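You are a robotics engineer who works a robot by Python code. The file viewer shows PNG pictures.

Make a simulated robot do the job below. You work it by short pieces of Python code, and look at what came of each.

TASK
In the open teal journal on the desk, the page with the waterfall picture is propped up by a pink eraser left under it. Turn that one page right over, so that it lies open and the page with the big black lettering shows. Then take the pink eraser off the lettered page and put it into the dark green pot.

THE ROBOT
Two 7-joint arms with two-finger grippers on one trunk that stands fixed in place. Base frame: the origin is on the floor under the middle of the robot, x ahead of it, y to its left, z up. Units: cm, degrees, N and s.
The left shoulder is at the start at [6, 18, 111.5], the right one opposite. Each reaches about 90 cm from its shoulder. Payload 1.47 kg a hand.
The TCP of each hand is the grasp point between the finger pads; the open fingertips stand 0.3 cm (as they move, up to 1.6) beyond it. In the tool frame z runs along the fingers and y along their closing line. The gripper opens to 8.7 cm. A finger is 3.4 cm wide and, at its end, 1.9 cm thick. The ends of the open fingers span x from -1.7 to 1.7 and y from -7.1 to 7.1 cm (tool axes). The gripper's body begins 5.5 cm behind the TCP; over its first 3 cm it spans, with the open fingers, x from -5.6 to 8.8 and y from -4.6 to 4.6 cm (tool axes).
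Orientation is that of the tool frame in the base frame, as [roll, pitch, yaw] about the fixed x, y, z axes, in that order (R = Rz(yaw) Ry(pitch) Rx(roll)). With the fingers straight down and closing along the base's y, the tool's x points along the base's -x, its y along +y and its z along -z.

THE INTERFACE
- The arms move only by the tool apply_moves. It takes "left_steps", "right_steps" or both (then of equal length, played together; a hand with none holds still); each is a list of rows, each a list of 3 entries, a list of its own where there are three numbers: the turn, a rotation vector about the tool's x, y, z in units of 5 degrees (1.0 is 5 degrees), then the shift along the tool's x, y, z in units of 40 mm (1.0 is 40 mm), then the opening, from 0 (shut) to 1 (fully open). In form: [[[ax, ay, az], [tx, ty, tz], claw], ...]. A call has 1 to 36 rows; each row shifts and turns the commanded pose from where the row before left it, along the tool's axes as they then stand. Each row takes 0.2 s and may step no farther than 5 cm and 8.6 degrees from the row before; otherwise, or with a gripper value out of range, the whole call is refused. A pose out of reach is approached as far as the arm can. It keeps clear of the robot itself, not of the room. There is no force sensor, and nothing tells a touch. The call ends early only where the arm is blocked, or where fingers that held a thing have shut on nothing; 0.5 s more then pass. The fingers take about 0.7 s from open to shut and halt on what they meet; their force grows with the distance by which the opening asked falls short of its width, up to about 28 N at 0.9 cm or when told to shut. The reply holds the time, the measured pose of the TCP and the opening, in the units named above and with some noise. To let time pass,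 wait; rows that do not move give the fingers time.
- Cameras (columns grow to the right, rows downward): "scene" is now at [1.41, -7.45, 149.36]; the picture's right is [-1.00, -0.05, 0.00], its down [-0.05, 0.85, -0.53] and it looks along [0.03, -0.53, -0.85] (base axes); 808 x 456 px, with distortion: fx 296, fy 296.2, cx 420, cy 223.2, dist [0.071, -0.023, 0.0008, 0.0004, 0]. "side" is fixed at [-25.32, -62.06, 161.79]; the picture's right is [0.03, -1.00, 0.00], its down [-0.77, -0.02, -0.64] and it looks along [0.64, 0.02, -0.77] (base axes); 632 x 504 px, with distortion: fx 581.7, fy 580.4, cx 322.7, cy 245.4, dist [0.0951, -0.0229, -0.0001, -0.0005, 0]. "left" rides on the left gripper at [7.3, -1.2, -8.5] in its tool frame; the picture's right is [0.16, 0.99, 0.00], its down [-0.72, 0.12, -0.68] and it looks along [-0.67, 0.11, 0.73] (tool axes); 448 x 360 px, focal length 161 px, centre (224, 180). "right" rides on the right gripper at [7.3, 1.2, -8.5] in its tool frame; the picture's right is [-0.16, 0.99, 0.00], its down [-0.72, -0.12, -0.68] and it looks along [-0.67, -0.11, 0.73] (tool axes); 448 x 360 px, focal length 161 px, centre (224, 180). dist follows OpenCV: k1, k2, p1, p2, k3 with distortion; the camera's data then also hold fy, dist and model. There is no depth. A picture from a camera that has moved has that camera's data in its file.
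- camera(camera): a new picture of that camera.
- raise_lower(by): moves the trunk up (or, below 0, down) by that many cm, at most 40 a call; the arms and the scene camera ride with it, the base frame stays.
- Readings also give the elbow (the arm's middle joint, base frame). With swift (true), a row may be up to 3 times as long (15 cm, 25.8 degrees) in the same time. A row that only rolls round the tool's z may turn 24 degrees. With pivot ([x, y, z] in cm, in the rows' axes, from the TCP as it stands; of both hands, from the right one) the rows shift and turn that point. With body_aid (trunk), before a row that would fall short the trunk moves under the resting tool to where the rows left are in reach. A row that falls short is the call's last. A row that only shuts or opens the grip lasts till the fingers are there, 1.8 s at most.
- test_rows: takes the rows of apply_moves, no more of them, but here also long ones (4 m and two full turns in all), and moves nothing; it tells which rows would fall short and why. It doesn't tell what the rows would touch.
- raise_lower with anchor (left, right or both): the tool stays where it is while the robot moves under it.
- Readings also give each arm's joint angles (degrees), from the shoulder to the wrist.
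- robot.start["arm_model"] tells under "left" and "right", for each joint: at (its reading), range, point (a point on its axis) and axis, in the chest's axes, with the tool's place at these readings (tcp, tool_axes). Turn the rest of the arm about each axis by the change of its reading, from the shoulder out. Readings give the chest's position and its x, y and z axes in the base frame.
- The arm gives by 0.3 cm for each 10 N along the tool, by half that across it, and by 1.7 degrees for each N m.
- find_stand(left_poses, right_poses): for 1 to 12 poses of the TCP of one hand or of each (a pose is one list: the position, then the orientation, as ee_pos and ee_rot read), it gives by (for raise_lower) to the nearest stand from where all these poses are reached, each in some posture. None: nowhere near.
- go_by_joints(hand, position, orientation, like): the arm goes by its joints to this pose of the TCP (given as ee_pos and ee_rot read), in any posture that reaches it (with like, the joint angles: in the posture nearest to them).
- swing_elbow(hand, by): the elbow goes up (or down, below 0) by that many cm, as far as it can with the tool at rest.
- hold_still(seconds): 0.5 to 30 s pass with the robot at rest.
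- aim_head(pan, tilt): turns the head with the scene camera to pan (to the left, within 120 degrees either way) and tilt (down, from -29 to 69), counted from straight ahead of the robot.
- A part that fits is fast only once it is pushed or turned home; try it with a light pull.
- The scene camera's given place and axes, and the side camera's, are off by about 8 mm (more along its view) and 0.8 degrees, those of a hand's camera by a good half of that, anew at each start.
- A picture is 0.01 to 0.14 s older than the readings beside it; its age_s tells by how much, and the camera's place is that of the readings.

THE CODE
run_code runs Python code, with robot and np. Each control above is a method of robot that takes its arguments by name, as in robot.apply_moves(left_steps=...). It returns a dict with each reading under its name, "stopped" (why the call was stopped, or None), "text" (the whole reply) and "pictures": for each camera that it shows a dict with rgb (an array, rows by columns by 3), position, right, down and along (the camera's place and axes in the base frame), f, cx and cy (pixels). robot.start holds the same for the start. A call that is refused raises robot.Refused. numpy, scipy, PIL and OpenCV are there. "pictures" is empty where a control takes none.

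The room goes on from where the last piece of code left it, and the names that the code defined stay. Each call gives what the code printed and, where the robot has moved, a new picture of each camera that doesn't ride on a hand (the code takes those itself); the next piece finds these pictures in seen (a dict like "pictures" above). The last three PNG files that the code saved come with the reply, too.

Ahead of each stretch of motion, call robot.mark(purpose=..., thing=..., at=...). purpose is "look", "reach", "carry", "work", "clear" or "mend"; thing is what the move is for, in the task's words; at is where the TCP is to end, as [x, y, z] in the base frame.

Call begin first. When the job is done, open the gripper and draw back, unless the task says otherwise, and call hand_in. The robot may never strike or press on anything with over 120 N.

Request:
begin()

```text
The code runs in /workdir/runs/start0.
clock: 0.0
left_ee_pos: [45.86, -7.4, 110.72]
left_ee_rot: [-180.0, 0.0, 180.0]
left_finger_gap: 8.66
left_joint angles: [-37.9, 32.6, -1.1, 100.1, -17.6, 60.9, 47.4]
left_elbow: [23.97, 14.87, 143.0]
right_ee_pos: [40.45, -44.74, 111.81]
right_ee_rot: [-179.9, 0.0, -180.0]
right_finger_gap: 8.65
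right_joint angles: [19.9, 4.3, -8.7, 106.7, -19.5, 60.7, -20.2]
right_elbow: [11.75, -32.86, 144.66]
trunk travel left (down, up): [-11.5, 11.5]
chest position: [2.98, -0.01, 111.56]
chest axes: [[1.0, 0.0, 0.0], [0.0, 1.0, 0.0], [0.0, 0.0, 1.0]]
head pan, tilt: [-86.9, 57.9]
at 0 s; pictures: scene, side
```

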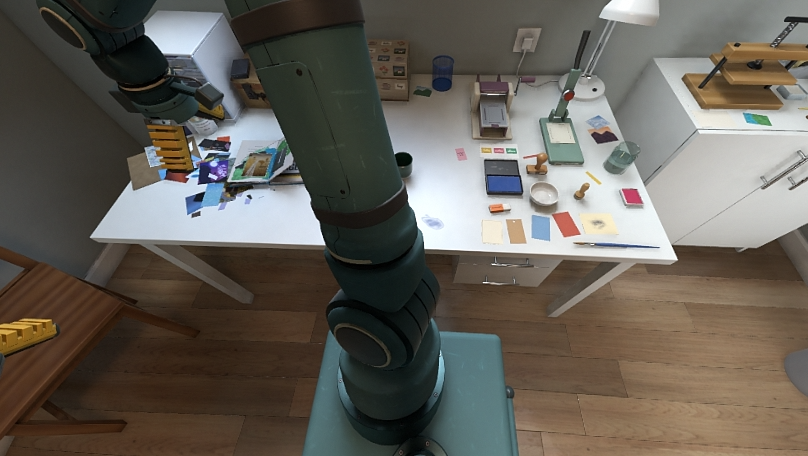

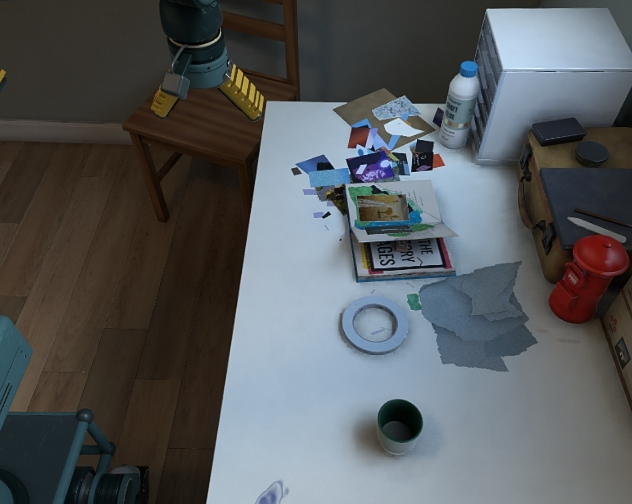

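```python
import cv2, json
from PIL import Image
print(robot.start.keys())
print(json.dumps(robot.start['arm_model'],default=str))
P=robot.start['pictures']
for k,v in P.items(): print(k,{a:b for a,b in v.items() if a!='rgb'})
def crop(p,box,s,name):
    im=Image.fromarray(p['rgb']).crop(box); im=im.resize((im.width*s,im.height*s),Image.BICUBIC); im.save(name)
crop(P['side'],(310,140,490,300),6,'a.png')
crop(P['scene'],(190,110,330,210),7,'b.png')
r=robot.camera(camera='right'); Image.fromarray(r['pictures']['right']['rgb']).resize((896,720)).save('c.png')
print(r['text'])
```

```text
dict_keys(['stopped', 'text', 'clock', 'left_ee_pos', 'left_ee_rot', 'left_finger_gap', 'left_joint angles', 'left_elbow', 'right_ee_pos', 'right_ee_rot', 'right_finger_gap', 'right_joint angles', 'right_elbow', 'trunk travel left (down, up)', 'chest position', 'chest axes', 'head pan, tilt', 'pictures', 'arm_model'])
{"left": {"at": [-37.89, 32.58, -1.09, 100.1, -17.62, 60.86, 47.37], "range": [[-129.0, 129.0], [-84.0, 118.0], [-147.0, 147.0], [2.0, 147.0], [-164.0, 164.0], [-115.0, 115.0], [-172.0, 172.0]], "point": [[3.0, 12.29, -15.56], [3.0, 17.97, 0.0], [7.64, 17.73, 9.88], [21.01, 14.72, 31.69], [29.38, 7.29, 29.58], [42.9, -7.39, 18.45], [42.9, -7.39, 11.45]], "axis": [[0.0, 0.3429, 0.9394], [0.6142, 0.7413, -0.2706], [-0.4249, 0.0217, -0.905], [0.6014, 0.754, -0.2643], [-0.5916, 0.6426, 0.487], [0.7357, 0.6773, 0.0001], [-0.0001, 0.0, 1.0]], "slides": [false, false, false, false, false, false, false], "tcp": [42.9, -7.39, -0.79], "tool_axes": [[-1.0, 0.0, -0.0001], [0.0, 1.0, 0.0], [0.0001, 0.0, -1.0]]}, "right": {"at": [19.9, 4.26, -8.72, 106.71, -19.45, 60.66, -20.19], "range": [[-129.0, 129.0], [-84.0, 118.0], [-147.0, 147.0], [2.0, 147.0], [-164.0, 164.0], [-115.0, 115.0], [-172.0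, 172.0]], "point": [[3.0, -12.29, -15.56], [3.0, -17.97, 0.0], [3.76, -21.96, 10.14], [8.83, -32.87, 32.91], [18.82, -37.88, 30.73], [37.51, -44.75, 19.53], [37.51, -44.75, 12.53]], "axis": [[0.0, 0.3429, -0.9394], [0.3404, 0.8833, 0.3224], [0.0698, -0.3657, 0.9281], [0.4786, 0.8286, 0.2905], [0.8182, -0.3009, -0.49], [0.3452, 0.9385, 0.0002], [0.0001, 0.0002, -1.0]], "slides": [false, false, false, false, false, false, false], "tcp": [37.51, -44.75, 0.29], "tool_axes": [[-1.0, 0.0, -0.0001], [0.0, 1.0, 0.0002], [0.0001, 0.0002, -1.0]]}}
scene {'position': array([  1.41,  -7.45, 149.36]), 'right': array([-0.9985, -0.0542,  0.    ]), 'down': array([-0.0459,  0.8456, -0.5319]), 'along': array([ 0.0288, -0.5311, -0.8468]), 'f': 296.0, 'cx': 420.0, 'cy': 223.2, 'fy': 296.2, 'dist': array([ 0.071 , -0.023 ,  0.0008,  0.0004,  0.    ]), 'model': 'radial', 'age_s': 0.049}
right {'position': array([ 33.08, -43.48, 120.22]), 'right': array([0.1586, 0.9873, 0.    ]), 'down': array([ 0.7244, -0.1165,  0.6795]), 'along': array([ 0.6708, -0.1078, -0.7338]), 'f': 160.6, 'cx': 224.0, 'cy': 180.0, 'age_s': 0.017}
left {'position': array([ 38.63,  -8.52, 119.35]), 'right': array([-1.590e-01,  9.872e-01,  9.000e-04]), 'down': array([0.7234, 0.1159, 0.6806]), 'along': array([ 0.6718,  0.1089, -0.7327]), 'f': 160.6, 'cx': 224.0, 'cy': 180.0, 'age_s': 0.021}
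side {'position': array([-25.32, -62.06, 161.79]), 'right': array([ 0.0254, -0.9997,  0.    ]), 'down': array([-0.7715, -0.0196, -0.6359]), 'along': array([ 0.6357,  0.0162, -0.7717]), 'f': 581.7, 'cx': 322.7, 'cy': 245.4, 'fy': 580.4, 'dist': array([ 0.0951, -0.0229, -0.0001, -0.0005,  0.    ]), 'model': 'radial', 'age_s': 0.064}
taken
at 0 s; pictures: a.png, b.png, c.png
```

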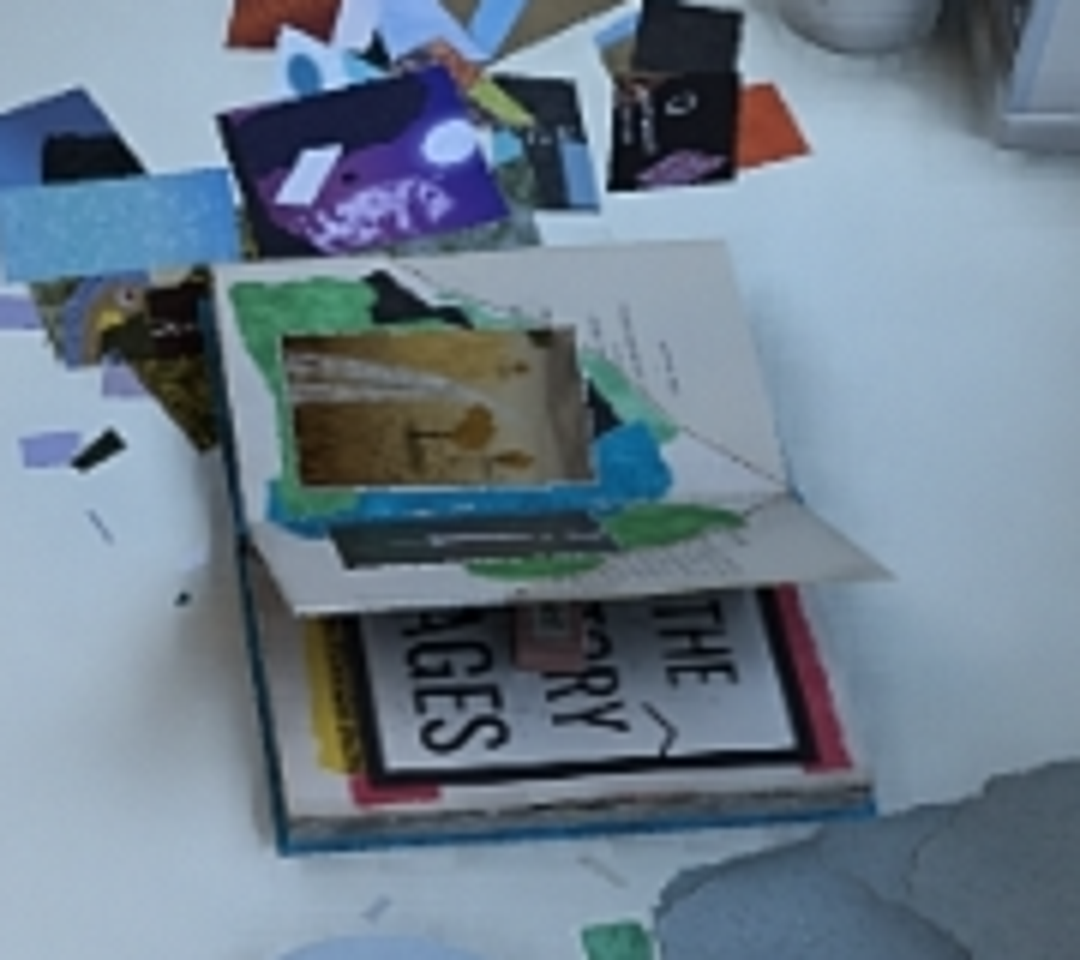

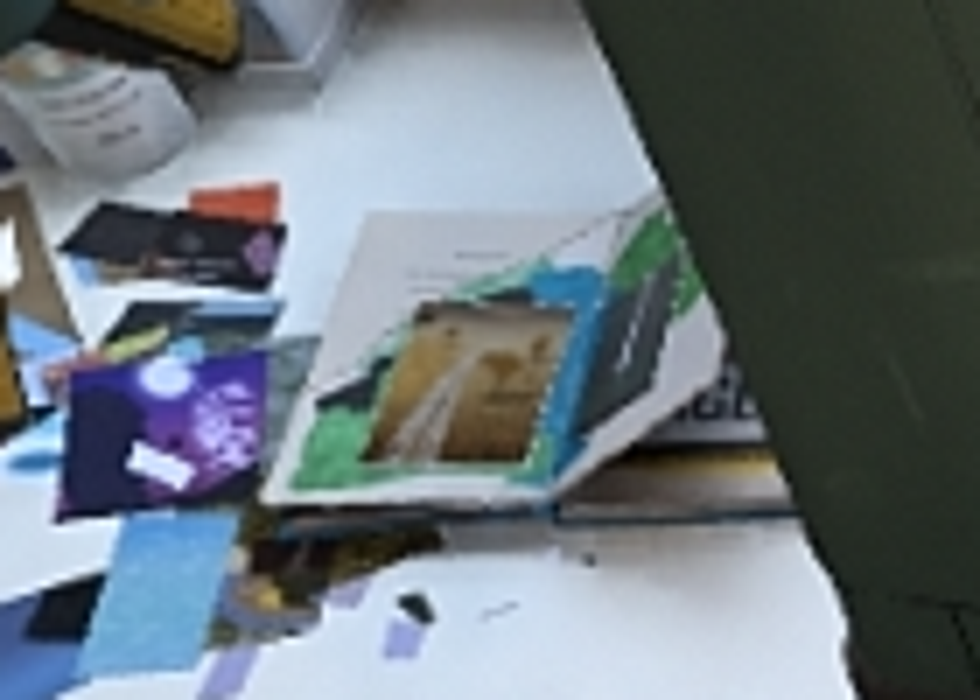

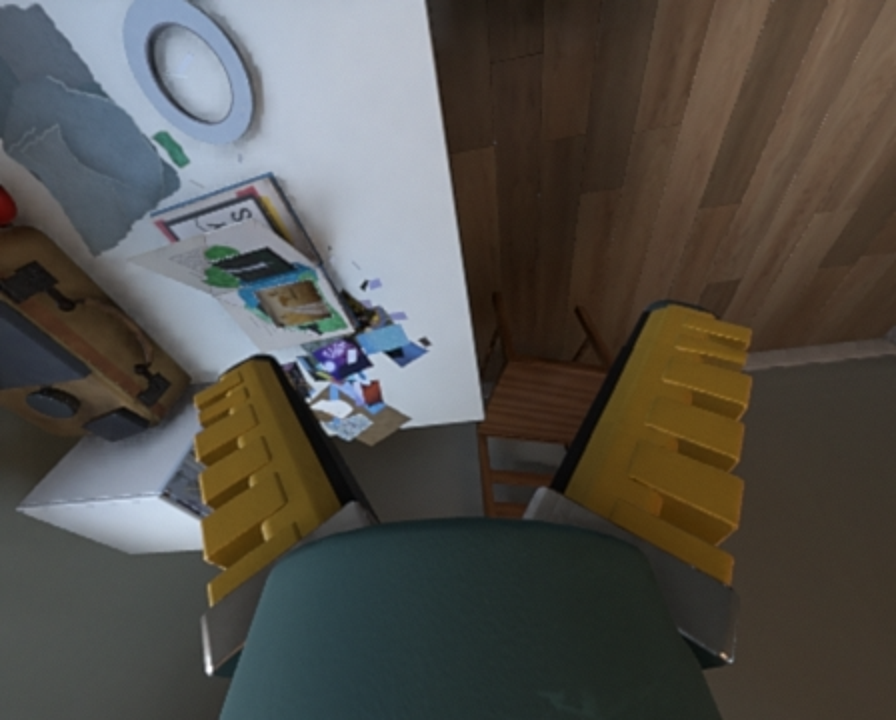

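```python
def KD(p):
    K=np.array([[p['f'],0,p['cx']],[0,p.get('fy',p['f']),p['cy']],[0,0,1.]])
    return K,np.array(p.get('dist',np.zeros(5)),float)
def ray(p,uv):
    K,D=KD(p); n=cv2.undistortPoints(np.array([[uv]],float),K,D)[0,0]
    d=n[0]*np.array(p['right'])+n[1]*np.array(p['down'])+np.array(p['along'])
    return np.array(p['position'],float),d/np.linalg.norm(d)
def proj(p,X):
    K,D=KD(p); X=np.atleast_2d(np.array(X,float))-p['position']
    c=X@np.array([p['right'],p['down'],p['along']]).T
    return cv2.projectPoints(c,np.zeros(3),np.zeros(3),K,D)[0][:,0]
def tri(*obs):
    A=np.zeros((3,3));b=np.zeros(3);rs=[ray(p,uv) for p,uv in obs]
    for o,d in rs:
        M=np.eye(3)-np.outer(d,d);A+=M;b+=M@o
    X=np.linalg.solve(A,b)
    return X.round(2),[round(float(np.linalg.norm(np.cross(X-o,d))),2) for o,d in rs]
def onz(p,uv,z):
    o,d=ray(p,uv); return (o+d*(z-o[2])/d[2]).round(2)
S=lambda u,v:(P['side'],(310+u/6-.5,140+v/6-.5))
C=lambda u,v:(P['scene'],(190+u/7-.5,110+v/7-.5))
R0=r['pictures']['right']
H=lambda u,v:(R0,(u/2-.5,v/2-.5))
print('cover near',tri(S(280,853),H(273,174)))
print('cover far',tri(S(877,812),H(152,213)))
print('page near',tri(S(297,613),H(263,221),C(725,365)))
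print('page far',tri(S(893,576),H(129,260)))
print('spine near',tri(S(247,527),H(320,265),C(553,497)))
print('left near',tri(S(213,265),H(355,333),C(262,500)))
print('left far',tri(S(725,241),C(367,212)))
print('desk corner',tri((P['side'],(267,101)),(P['scene'],(90,237)),H(484,418)))
print('pot',tri((P['side'],(400,420)),(P['scene'],(402,159))))
crop(R0,(50,70,200,190),7,'a.png')
crop(P['side'],(370,225,440,275),14,'b.png')
crop(P['side'],(360,385,440,465),10,'c.png')
```

```text
cover near (array([ 39.47, -67.12,  73.23]), [0.58, 0.58])
cover far (array([ 41.1 , -85.62,  73.96]), [0.55, 0.55])
page near (array([ 42.06, -67.05,  82.95]), [1.11, 0.93, 1.32])
page far (array([ 43.95, -85.01,  82.22]), [0.68, 0.68])
spine near (array([ 51.37, -65.8 ,  76.09]), [1.03, 0.23, 1.02])
left near (array([ 63.64, -64.75,  76.36]), [1.27, 0.39, 0.9])
left far (array([ 65.21, -82.65,  76.36]), [1.22, 1.22])
desk corner (array([ 95.1 , -45.18,  73.33]), [1.09, 0.84, 0.28])
pot (array([  9.73, -72.49,  81.71]), [0.93, 0.93])
at 0 s; pictures: a.png, b.png, c.png
```

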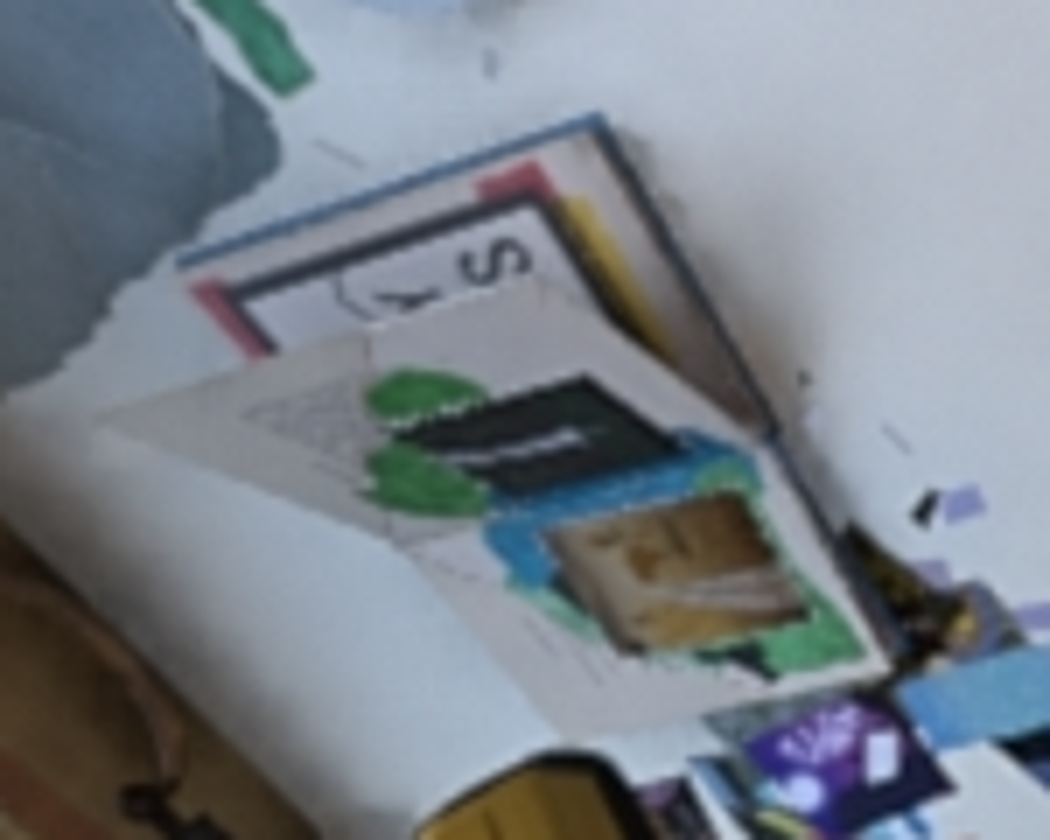

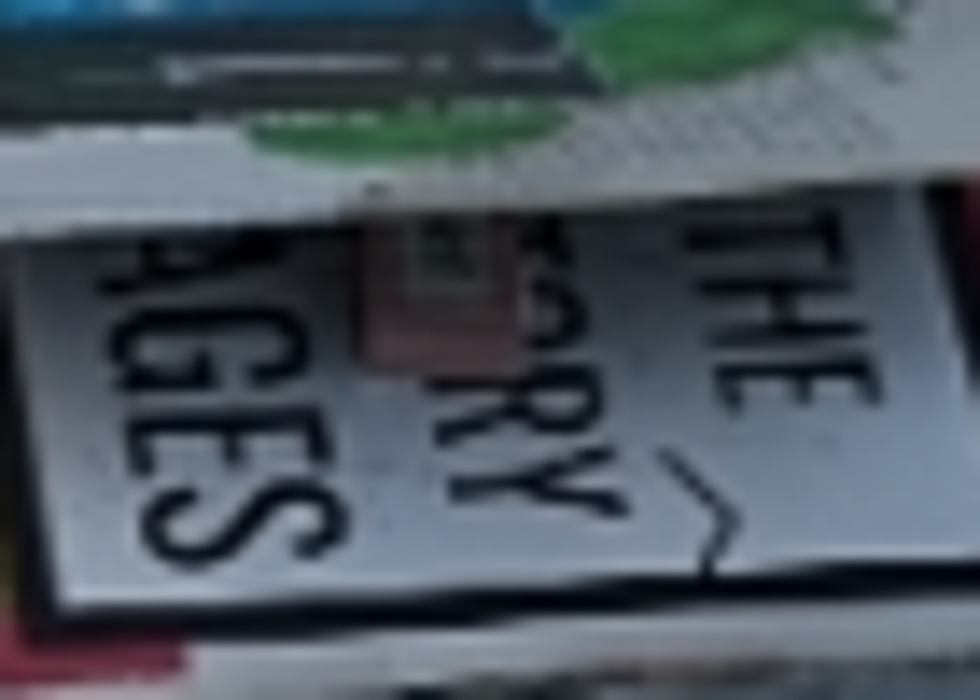

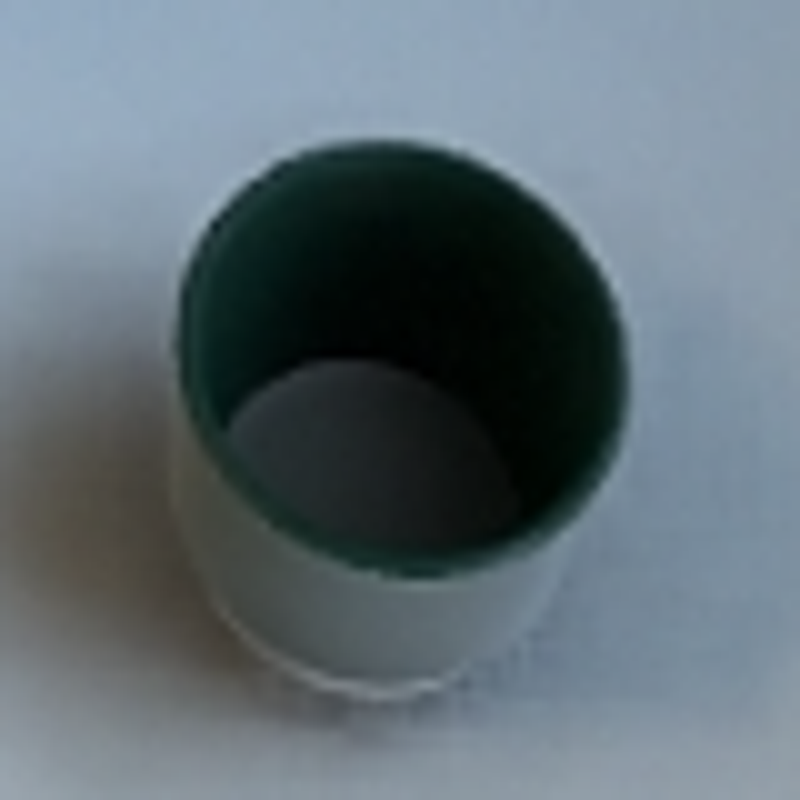

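```python
from scipy.spatial.transform import Rotation as Rot, Slerp
from scipy.interpolate import CubicSpline, PchipInterpolator
last=robot.start
def cur(): return np.array(last['right_ee_pos'],float),Rot.from_euler('xyz',last['right_ee_rot'],degrees=True)
DOWN=Rot.from_matrix(np.diag([-1.,1,-1]))
def ori(lean,yaw,side=0): return Rot.from_euler('z',yaw,degrees=True)*Rot.from_euler('x',-side,degrees=True)*Rot.from_euler('y',-lean,degrees=True)*DOWN
def rows_of(poses,start=None):
    p,R=start or cur(); out=[]
    for q,Q,g in poses:
        out.append([((R.inv()*Q).as_rotvec(degrees=True)/5).tolist(),(R.inv().apply(np.array(q)-p)/4).tolist(),float(np.clip(g,0,1))]); p,R=np.array(q,float),Q
    return out
def path(wps,g0,n,start=None):
    p,R=start or cur()
    ps=np.array([p]+[w[0] for w in wps],float); Rs=Rot.concatenate([R]+[w[1] for w in wps]); gs=[g0]+[w[2] for w in wps]
    d=[max(np.linalg.norm(ps[i+1]-ps[i]),np.degrees((Rs[i].inv()*Rs[i+1]).magnitude())*0.55,1e-3) for i in range(len(wps))]
    s=np.r_[0,np.cumsum(d)];s/=s[-1]
    t=np.arange(1,n+1)/n; t=np.clip(0.25*t+0.75*(1-np.cos(np.pi*t))/2,0,1)
    f=PchipInterpolator(s,ps); sl=Slerp(s,Rs)
    return [(f(a),sl(a),np.interp(a,s,gs)) for a in t]
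def go(poses,**k):
    global last
    last=robot.apply_moves(right_steps=rows_of(poses),**k); print(last['text']); return last
def hand(name,s=2):
    p=robot.camera(camera='right')['pictures']['right']; Image.fromarray(p['rgb']).resize((448*s,360*s),Image.BICUBIC).save(name); return p
print('eraser end',onz(P['side'],(401.3,248),76.5),'ring',onz(P['side'],(375,323),75))
O=ori(40,5)
pl=path([([37,-72.3,86],O,0)],1,15)
print(robot.test_rows(right_steps=rows_of(pl+[([41.6,-72,80.4],O,0),([45,-71.7,84],O,0),([50,-71.3,85],O,0),([55,-70.8,84],O,0),([58,-70.5,81.5],ori(35,5),0),([47,-76,84],ori(28,5),.5),([48,-76,77],ori(28,5),.5)]))['text'])
```

```text
eraser end [ 44.68 -75.14  76.5 ] ring [ 28.9  -69.77  75.  ]
every row is in reach
at 0 s; pictures: scene, side
```

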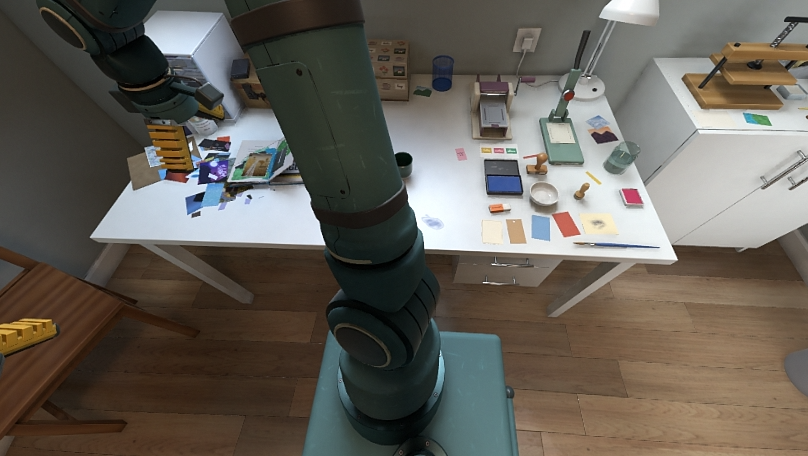

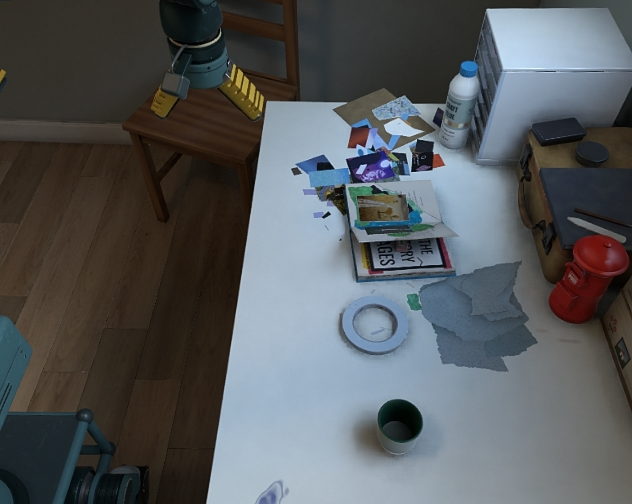

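```python
robot.mark(purpose='reach',thing='page with the waterfall picture',at=[37,-72.3,85.5])
go(path([([37,-72.3,85.5],O,0)],1,15))
R1=hand('a.png',3)
```

```text
clock: 3.6
left_ee_pos: [45.85, -7.4, 110.73]
left_ee_rot: [-180.0, 0.0, 180.0]
left_finger_gap: 8.66
left_joint angles: [-37.9, 32.6, -1.1, 100.1, -17.6, 60.9, 47.4]
left_elbow: [23.97, 14.87, 143.0]
right_ee_pos: [36.79, -72.36, 85.5]
right_ee_rot: [179.4, 40.0, -175.2]
right_finger_gap: 0.01
right_joint angles: [79.2, 45.8, 12.7, 76.7, 40.6, 39.0, -112.4]
right_elbow: [12.12, -52.38, 123.45]
right joints allow a turn about the tool's z of: [300.0, -120.0]
trunk travel left (down, up): [-11.5, 11.5]
chest position: [2.97, -0.01, 111.56]
chest axes: [[1.0, 0.0, 0.0001], [0.0, 1.0, 0.0], [-0.0001, 0.0, 1.0]]
head pan, tilt: [-86.9, 57.9]
at 4 s; pictures: scene, side, a.png
```

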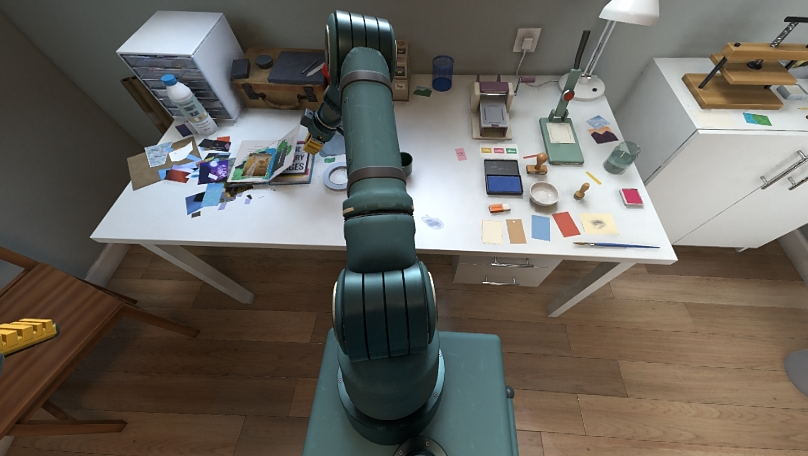

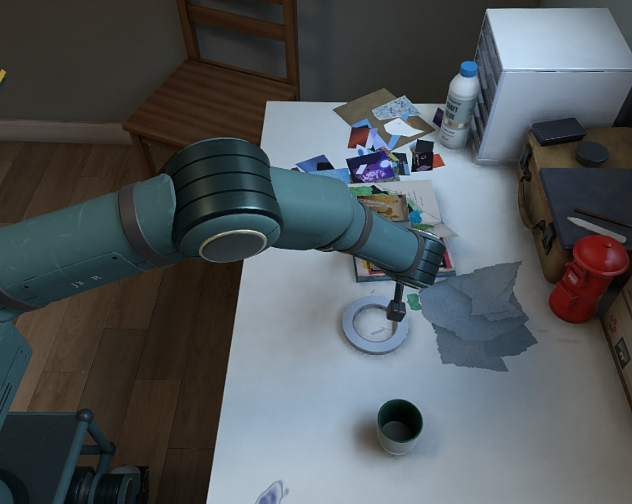

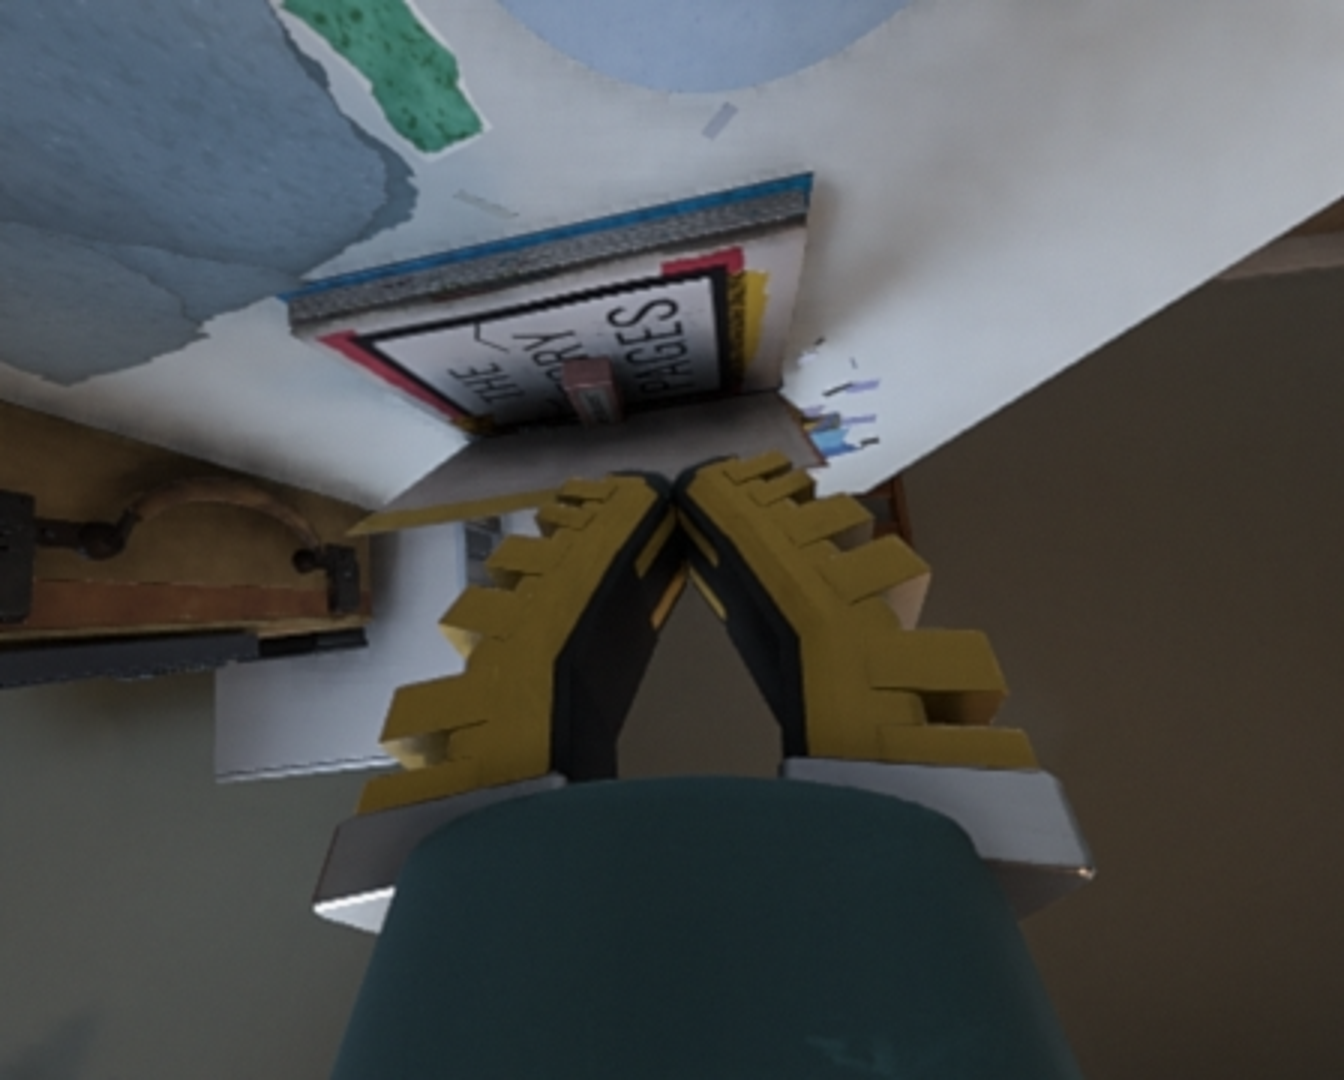

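```python
H1=lambda u,v:(R1,(u/3-.5,v/3-.5))
H0=lambda u,v:(R0,(50+u/7-.5,70+v/7-.5))
print('cover near',tri(H1(812,173),H0(602,113)),tri(H1(812,173),H0(602,113),S(280,855)))
print('cover far',tri(H1(277,296),H0(174,262)),tri(H1(277,296),H0(174,262),S(877,814)))
print('letter near',tri(H1(806,224),S(288,818)))
print('letter far',tri(H1(296,335),S(870,783)))
print('page far',tri(H1(346,534),H0(95,420)),tri(H1(346,534),H0(95,420),S(893,576)))
print('spine near',tri(H1(779,391),H0(760,445)),tri(H1(779,391),S(247,527)))
print('spine far',tri(H1(473,441),H0(392,543)),tri(H1(473,441),S(792,492)))
print('scrap',tri(H1(719,121),H0(490,62)),tri(H1(719,121),S(377,908)))
print('eraser top end',tri(H1(586,386),(P['side'],(401.3,247.5))))
crop(R1,(100,90,300,190),6,'a.png')
crop(seen['scene'],(220,105,350,195),8,'b.png')
SC1=seen['scene']
```

```text
cover near (array([ 39.3 , -66.81,  74.6 ]), [0.19, 0.19]) (array([ 39.05, -66.8 ,  74.23]), [0.32, 0.52, 0.73])
cover far (array([ 41.54, -85.93,  74.59]), [0.14, 0.14]) (array([ 41.  , -85.49,  74.61]), [0.26, 0.65, 0.89])
letter near (array([ 38.35, -67.06,  76.47]), [0.43, 0.43])
letter far (array([ 39.85, -84.21,  76.92]), [0.43, 0.43])
page far (array([ 44.22, -85.24,  83.03]), [0.1, 0.1]) (array([ 43.56, -84.74,  82.97]), [0.29, 0.67, 0.84])
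spine near (array([ 51.52, -65.86,  76.26]), [0.21, 0.21]) (array([ 49.6 , -65.86,  76.79]), [0.31, 0.31])
spine far (array([ 53.43, -84.12,  76.27]), [0.18, 0.18]) (array([ 51.24, -83.16,  76.99]), [0.12, 0.12])
scrap (array([ 37.24, -69.83,  74.61]), [0.18, 0.18]) (array([ 35.8 , -69.71,  75.48]), [0.42, 0.42])
eraser top end (array([ 42.97, -74.89,  78.71]), [0.09, 0.09])
at 4 s; pictures: a.png, b.png
```

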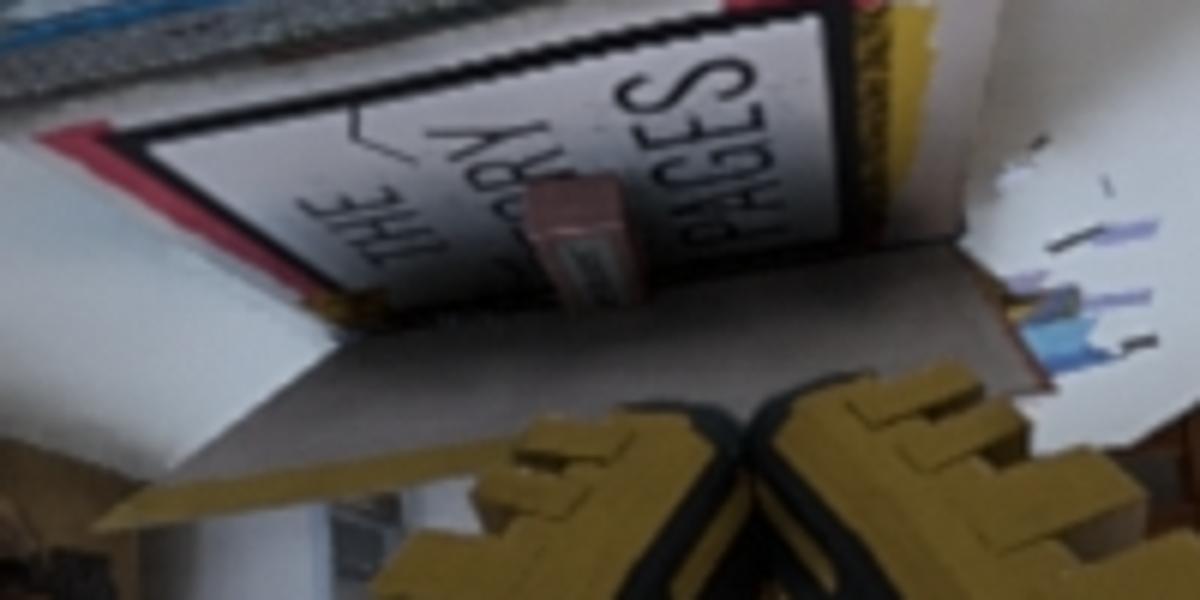

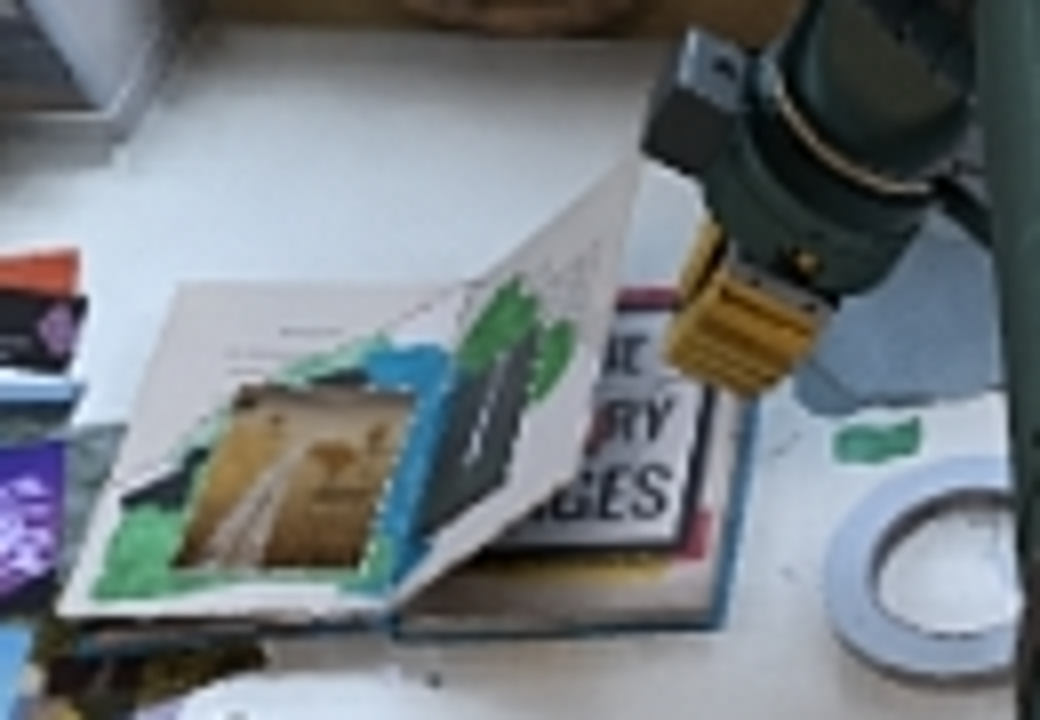

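```python
SP=np.array([52.15,-72,76.2]); EX=np.array([np.cos(np.radians(6)),np.sin(np.radians(6)),0]); EZ=np.array([0,0,1.])
def arc(th,r=9.0,Q=O):
    t=np.radians(th); return SP-r*np.cos(t)*EX+r*np.sin(t)*EZ-Q.apply([-1.7,0,1.5])
ins=arc(30,9.3)
print(ins,[arc(t).round(1) for t in (50,90,130)])
p1=path([([39.0,-73.0,82.1],O,0),(ins,O,0)],0,6)
n=16; t=np.arange(1,n+1)/n; t=0.4*t+0.6*(1-np.cos(np.pi*t))/2
p2=[(arc(30+100*a,9.3-0.3*min(1,a*4)),O,0) for a in t]
tx=robot.test_rows(right_steps=rows_of(p1+p2))['text']; print(tx)
if 'every row' in tx:
    robot.mark(purpose='reach',thing='page with the waterfall picture',at=ins.round(1).tolist())
    go(p1); R2=hand('a.png')
    if not last['stopped']:
        robot.mark(purpose='work',thing='page with the waterfall picture',at=p2[-1][0].round(1).tolist())
        go(p2); R3=hand('b.png',3)
```

```text
[ 41.88225218 -73.03941077  80.90632773] [array([ 44.1, -72.8,  83.2]), array([ 49.9, -72.2,  85.3]), array([ 55.6, -71.6,  83.2])]
every row is in reach
clock: 5.3
left_ee_pos: [45.86, -7.39, 110.72]
left_ee_rot: [-180.0, 0.0, 180.0]
left_finger_gap: 8.66
left_joint angles: [-37.9, 32.6, -1.1, 100.1, -17.6, 60.8, 47.4]
left_elbow: [23.97, 14.87, 143.0]
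right_ee_pos: [42.23, -73.03, 80.82]
right_ee_rot: [-179.9, 40.0, -174.8]
right_finger_gap: 0.01
right_joint angles: [73.4, 55.2, 11.1, 65.6, 38.8, 37.6, -108.4]
right_elbow: [15.76, -52.69, 118.04]
right joints allow a turn about the tool's z of: [290.0, -110.0]
trunk travel left (down, up): [-11.5, 11.5]
chest position: [2.98, -0.01, 111.56]
chest axes: [[1.0, 0.0, 0.0001], [0.0, 1.0, 0.0], [-0.0001, 0.0, 1.0]]
head pan, tilt: [-86.9, 57.9]
clock: 8.9
left_ee_pos: [45.87, -7.4, 110.72]
left_ee_rot: [-180.0, 0.0, 180.0]
left_finger_gap: 8.66
left_joint angles: [-37.9, 32.6, -1.1, 100.1, -17.6, 60.9, 47.4]
left_elbow: [23.97, 14.87, 143.0]
right_ee_pos: [55.62, -71.47, 83.03]
right_ee_rot: [-179.8, 39.8, -175.3]
right_finger_gap: 0.01
right_joint angles: [57.9, 63.0, 4.2, 45.9, 33.2, 40.9, -88.6]
right_elbow: [24.36, -49.45, 113.82]
right joints allow a turn about the tool's z of: [270.0, -110.0]
trunk travel left (down, up): [-11.5, 11.5]
chest position: [2.99, -0.01, 111.56]
chest axes: [[1.0, 0.0, -0.0001], [0.0, 1.0, 0.0], [0.0001, 0.0, 1.0]]
head pan, tilt: [-86.9, 57.9]
at 9 s; pictures: scene, side, a.png, b.png
```

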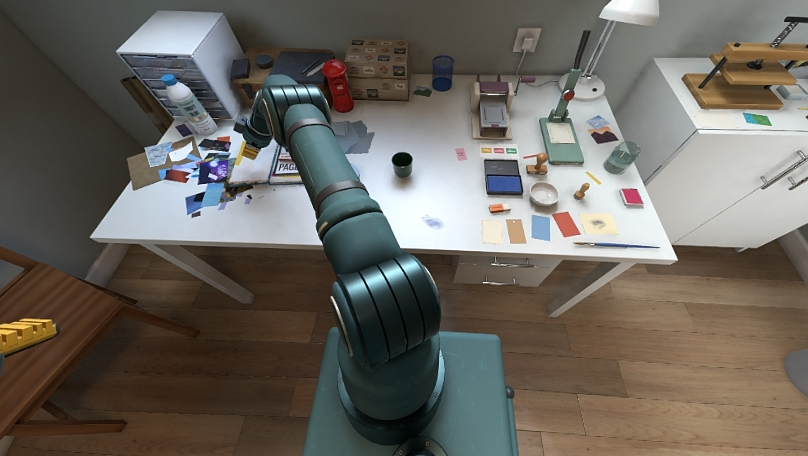

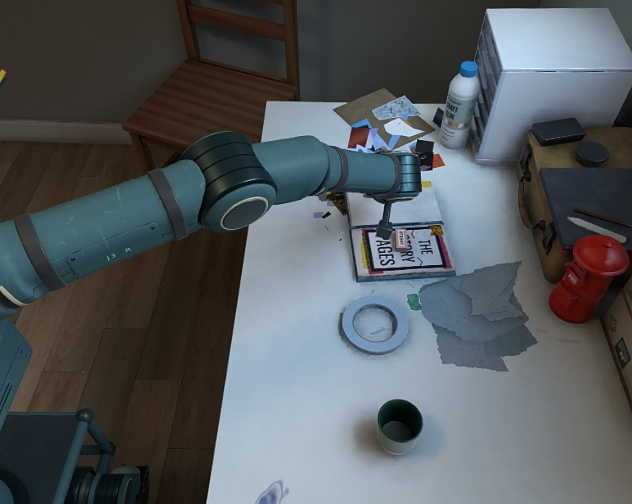

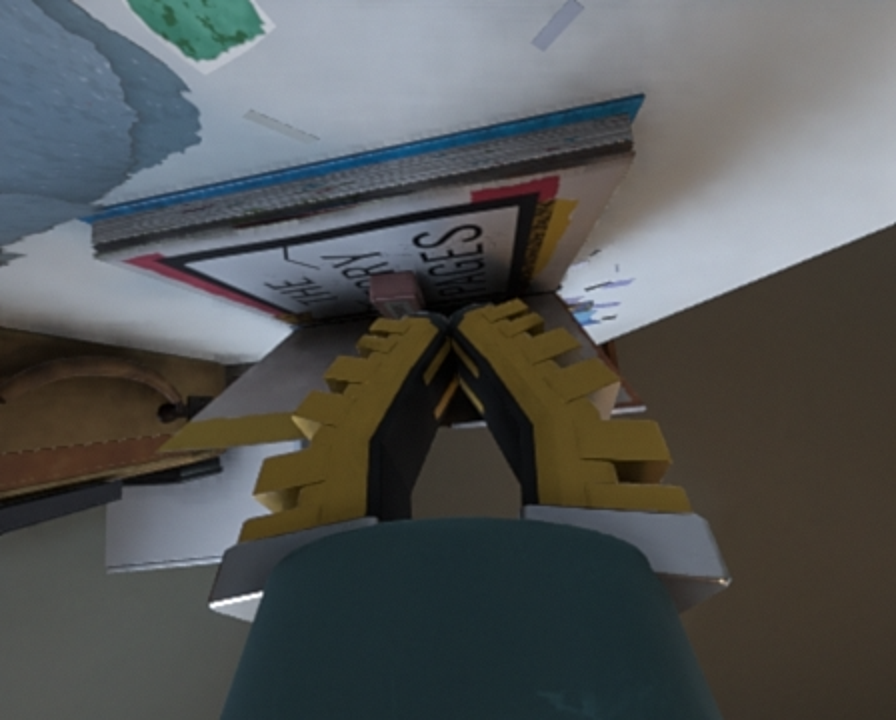

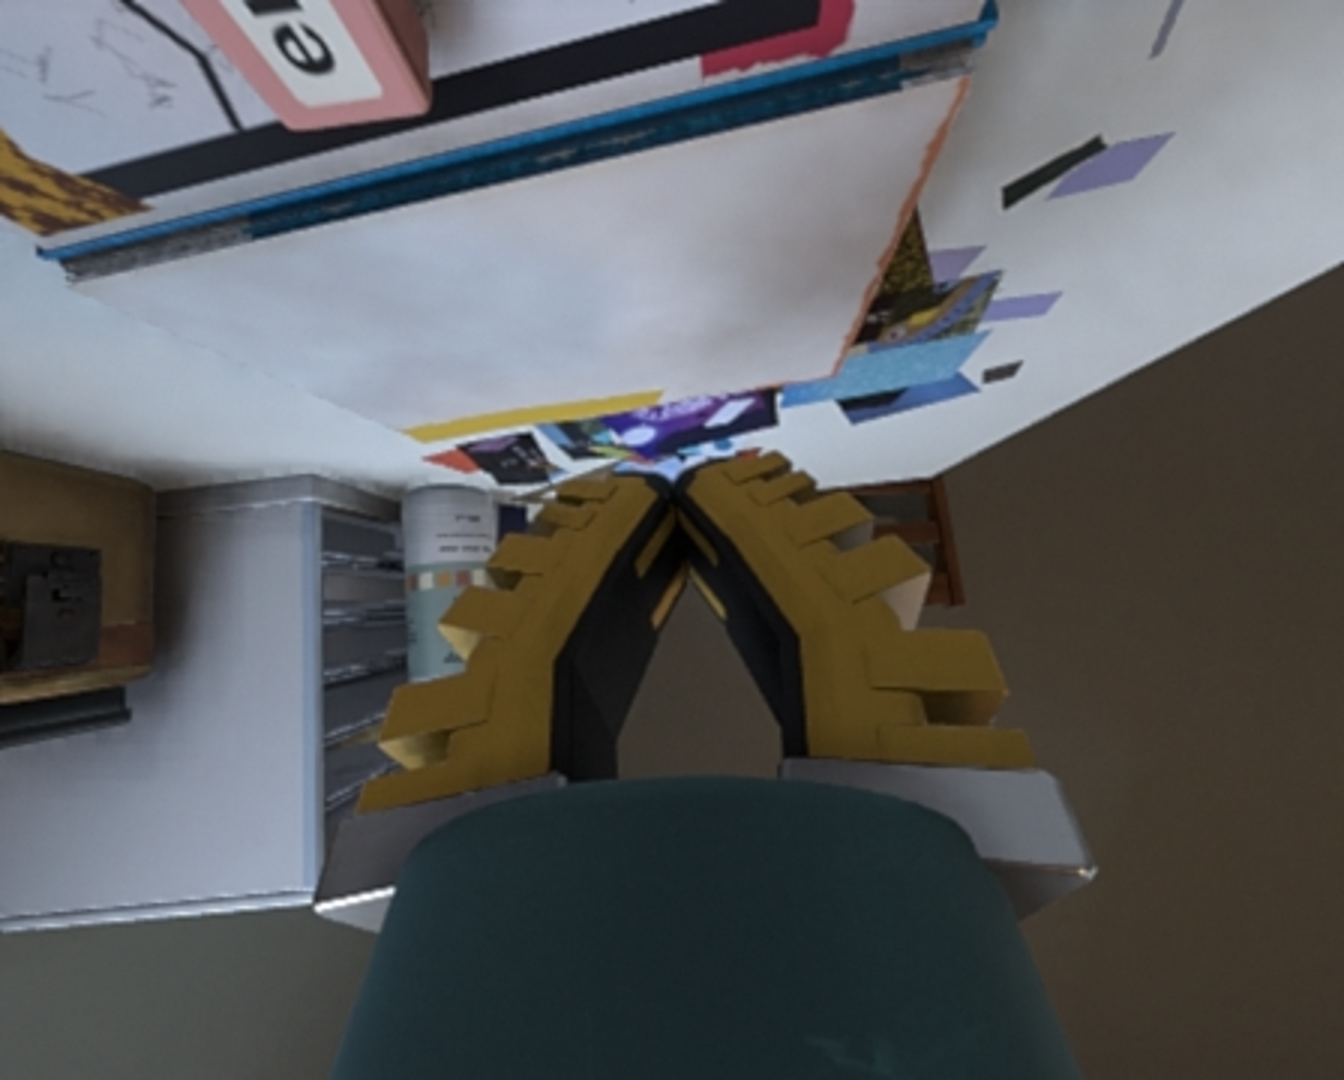

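```python
SD3,SC3=seen['side'],seen['scene']
H2=lambda u,v:(R2,(u/2-.5,v/2-.5)); H3=lambda u,v:(R3,(u/3-.5,v/3-.5))
print('cover near',tri(H1(812,173),H0(602,113),H2(644,94)))
print('cover far',tri(H1(277,296),H0(174,262),H2(79,218)))
print('letter near',tri(H1(806,224),H2(634,153)))
print('letter far',tri(H1(296,335),H2(96,256)))
print('scrap',tri(H1(719,121),H0(490,62),H2(558,24)))
print('red corner',tri(H1(742,247),H0(540,160),H2(558,175)))
print('page outer near',tri(H3(835,374),C(262,500)),onz(*H3(835,374),76.3),onz(*H3(422,443),76.3))
for z in (77.3,77.6,77.9): print(z,onz(*H3(285,129),z),onz(*H3(430,113),z))
crop(SD3,(330,165,470,290),8,'a.png')
crop(R2,(160,110,240,170),12,'b.png')
crop(SC3,(380,140,425,185),20,'c.png')
```

```text
cover near (array([ 39.23, -66.77,  74.56]), [0.11, 0.28, 0.17])
cover far (array([ 41.57, -86.  ,  74.48]), [0.13, 0.17, 0.07])
letter near (array([ 39.55, -66.98,  75.9 ]), [0.01, 0.01])
letter far (array([ 41.47, -85.1 ,  76.11]), [0.07, 0.07])
scrap (array([ 37.18, -69.8 ,  74.59]), [0.11, 0.25, 0.15])
red corner (array([ 40.15, -69.04,  75.99]), [0.09, 0.17, 0.1])
page outer near (array([ 63.76, -64.62,  76.6 ]), [0.69, 0.69]) [ 62.92 -64.51  76.3 ] [ 65.28 -82.81  76.3 ]
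77.3 [ 50.39 -76.41  77.3 ] [ 50.43 -74.23  77.3 ]
77.6 [ 50.15 -76.2   77.6 ] [ 50.19 -74.11  77.6 ]
77.9 [ 49.91 -75.99  77.9 ] [ 49.95 -73.98  77.9 ]
at 9 s; pictures: a.png, b.png, c.png
```

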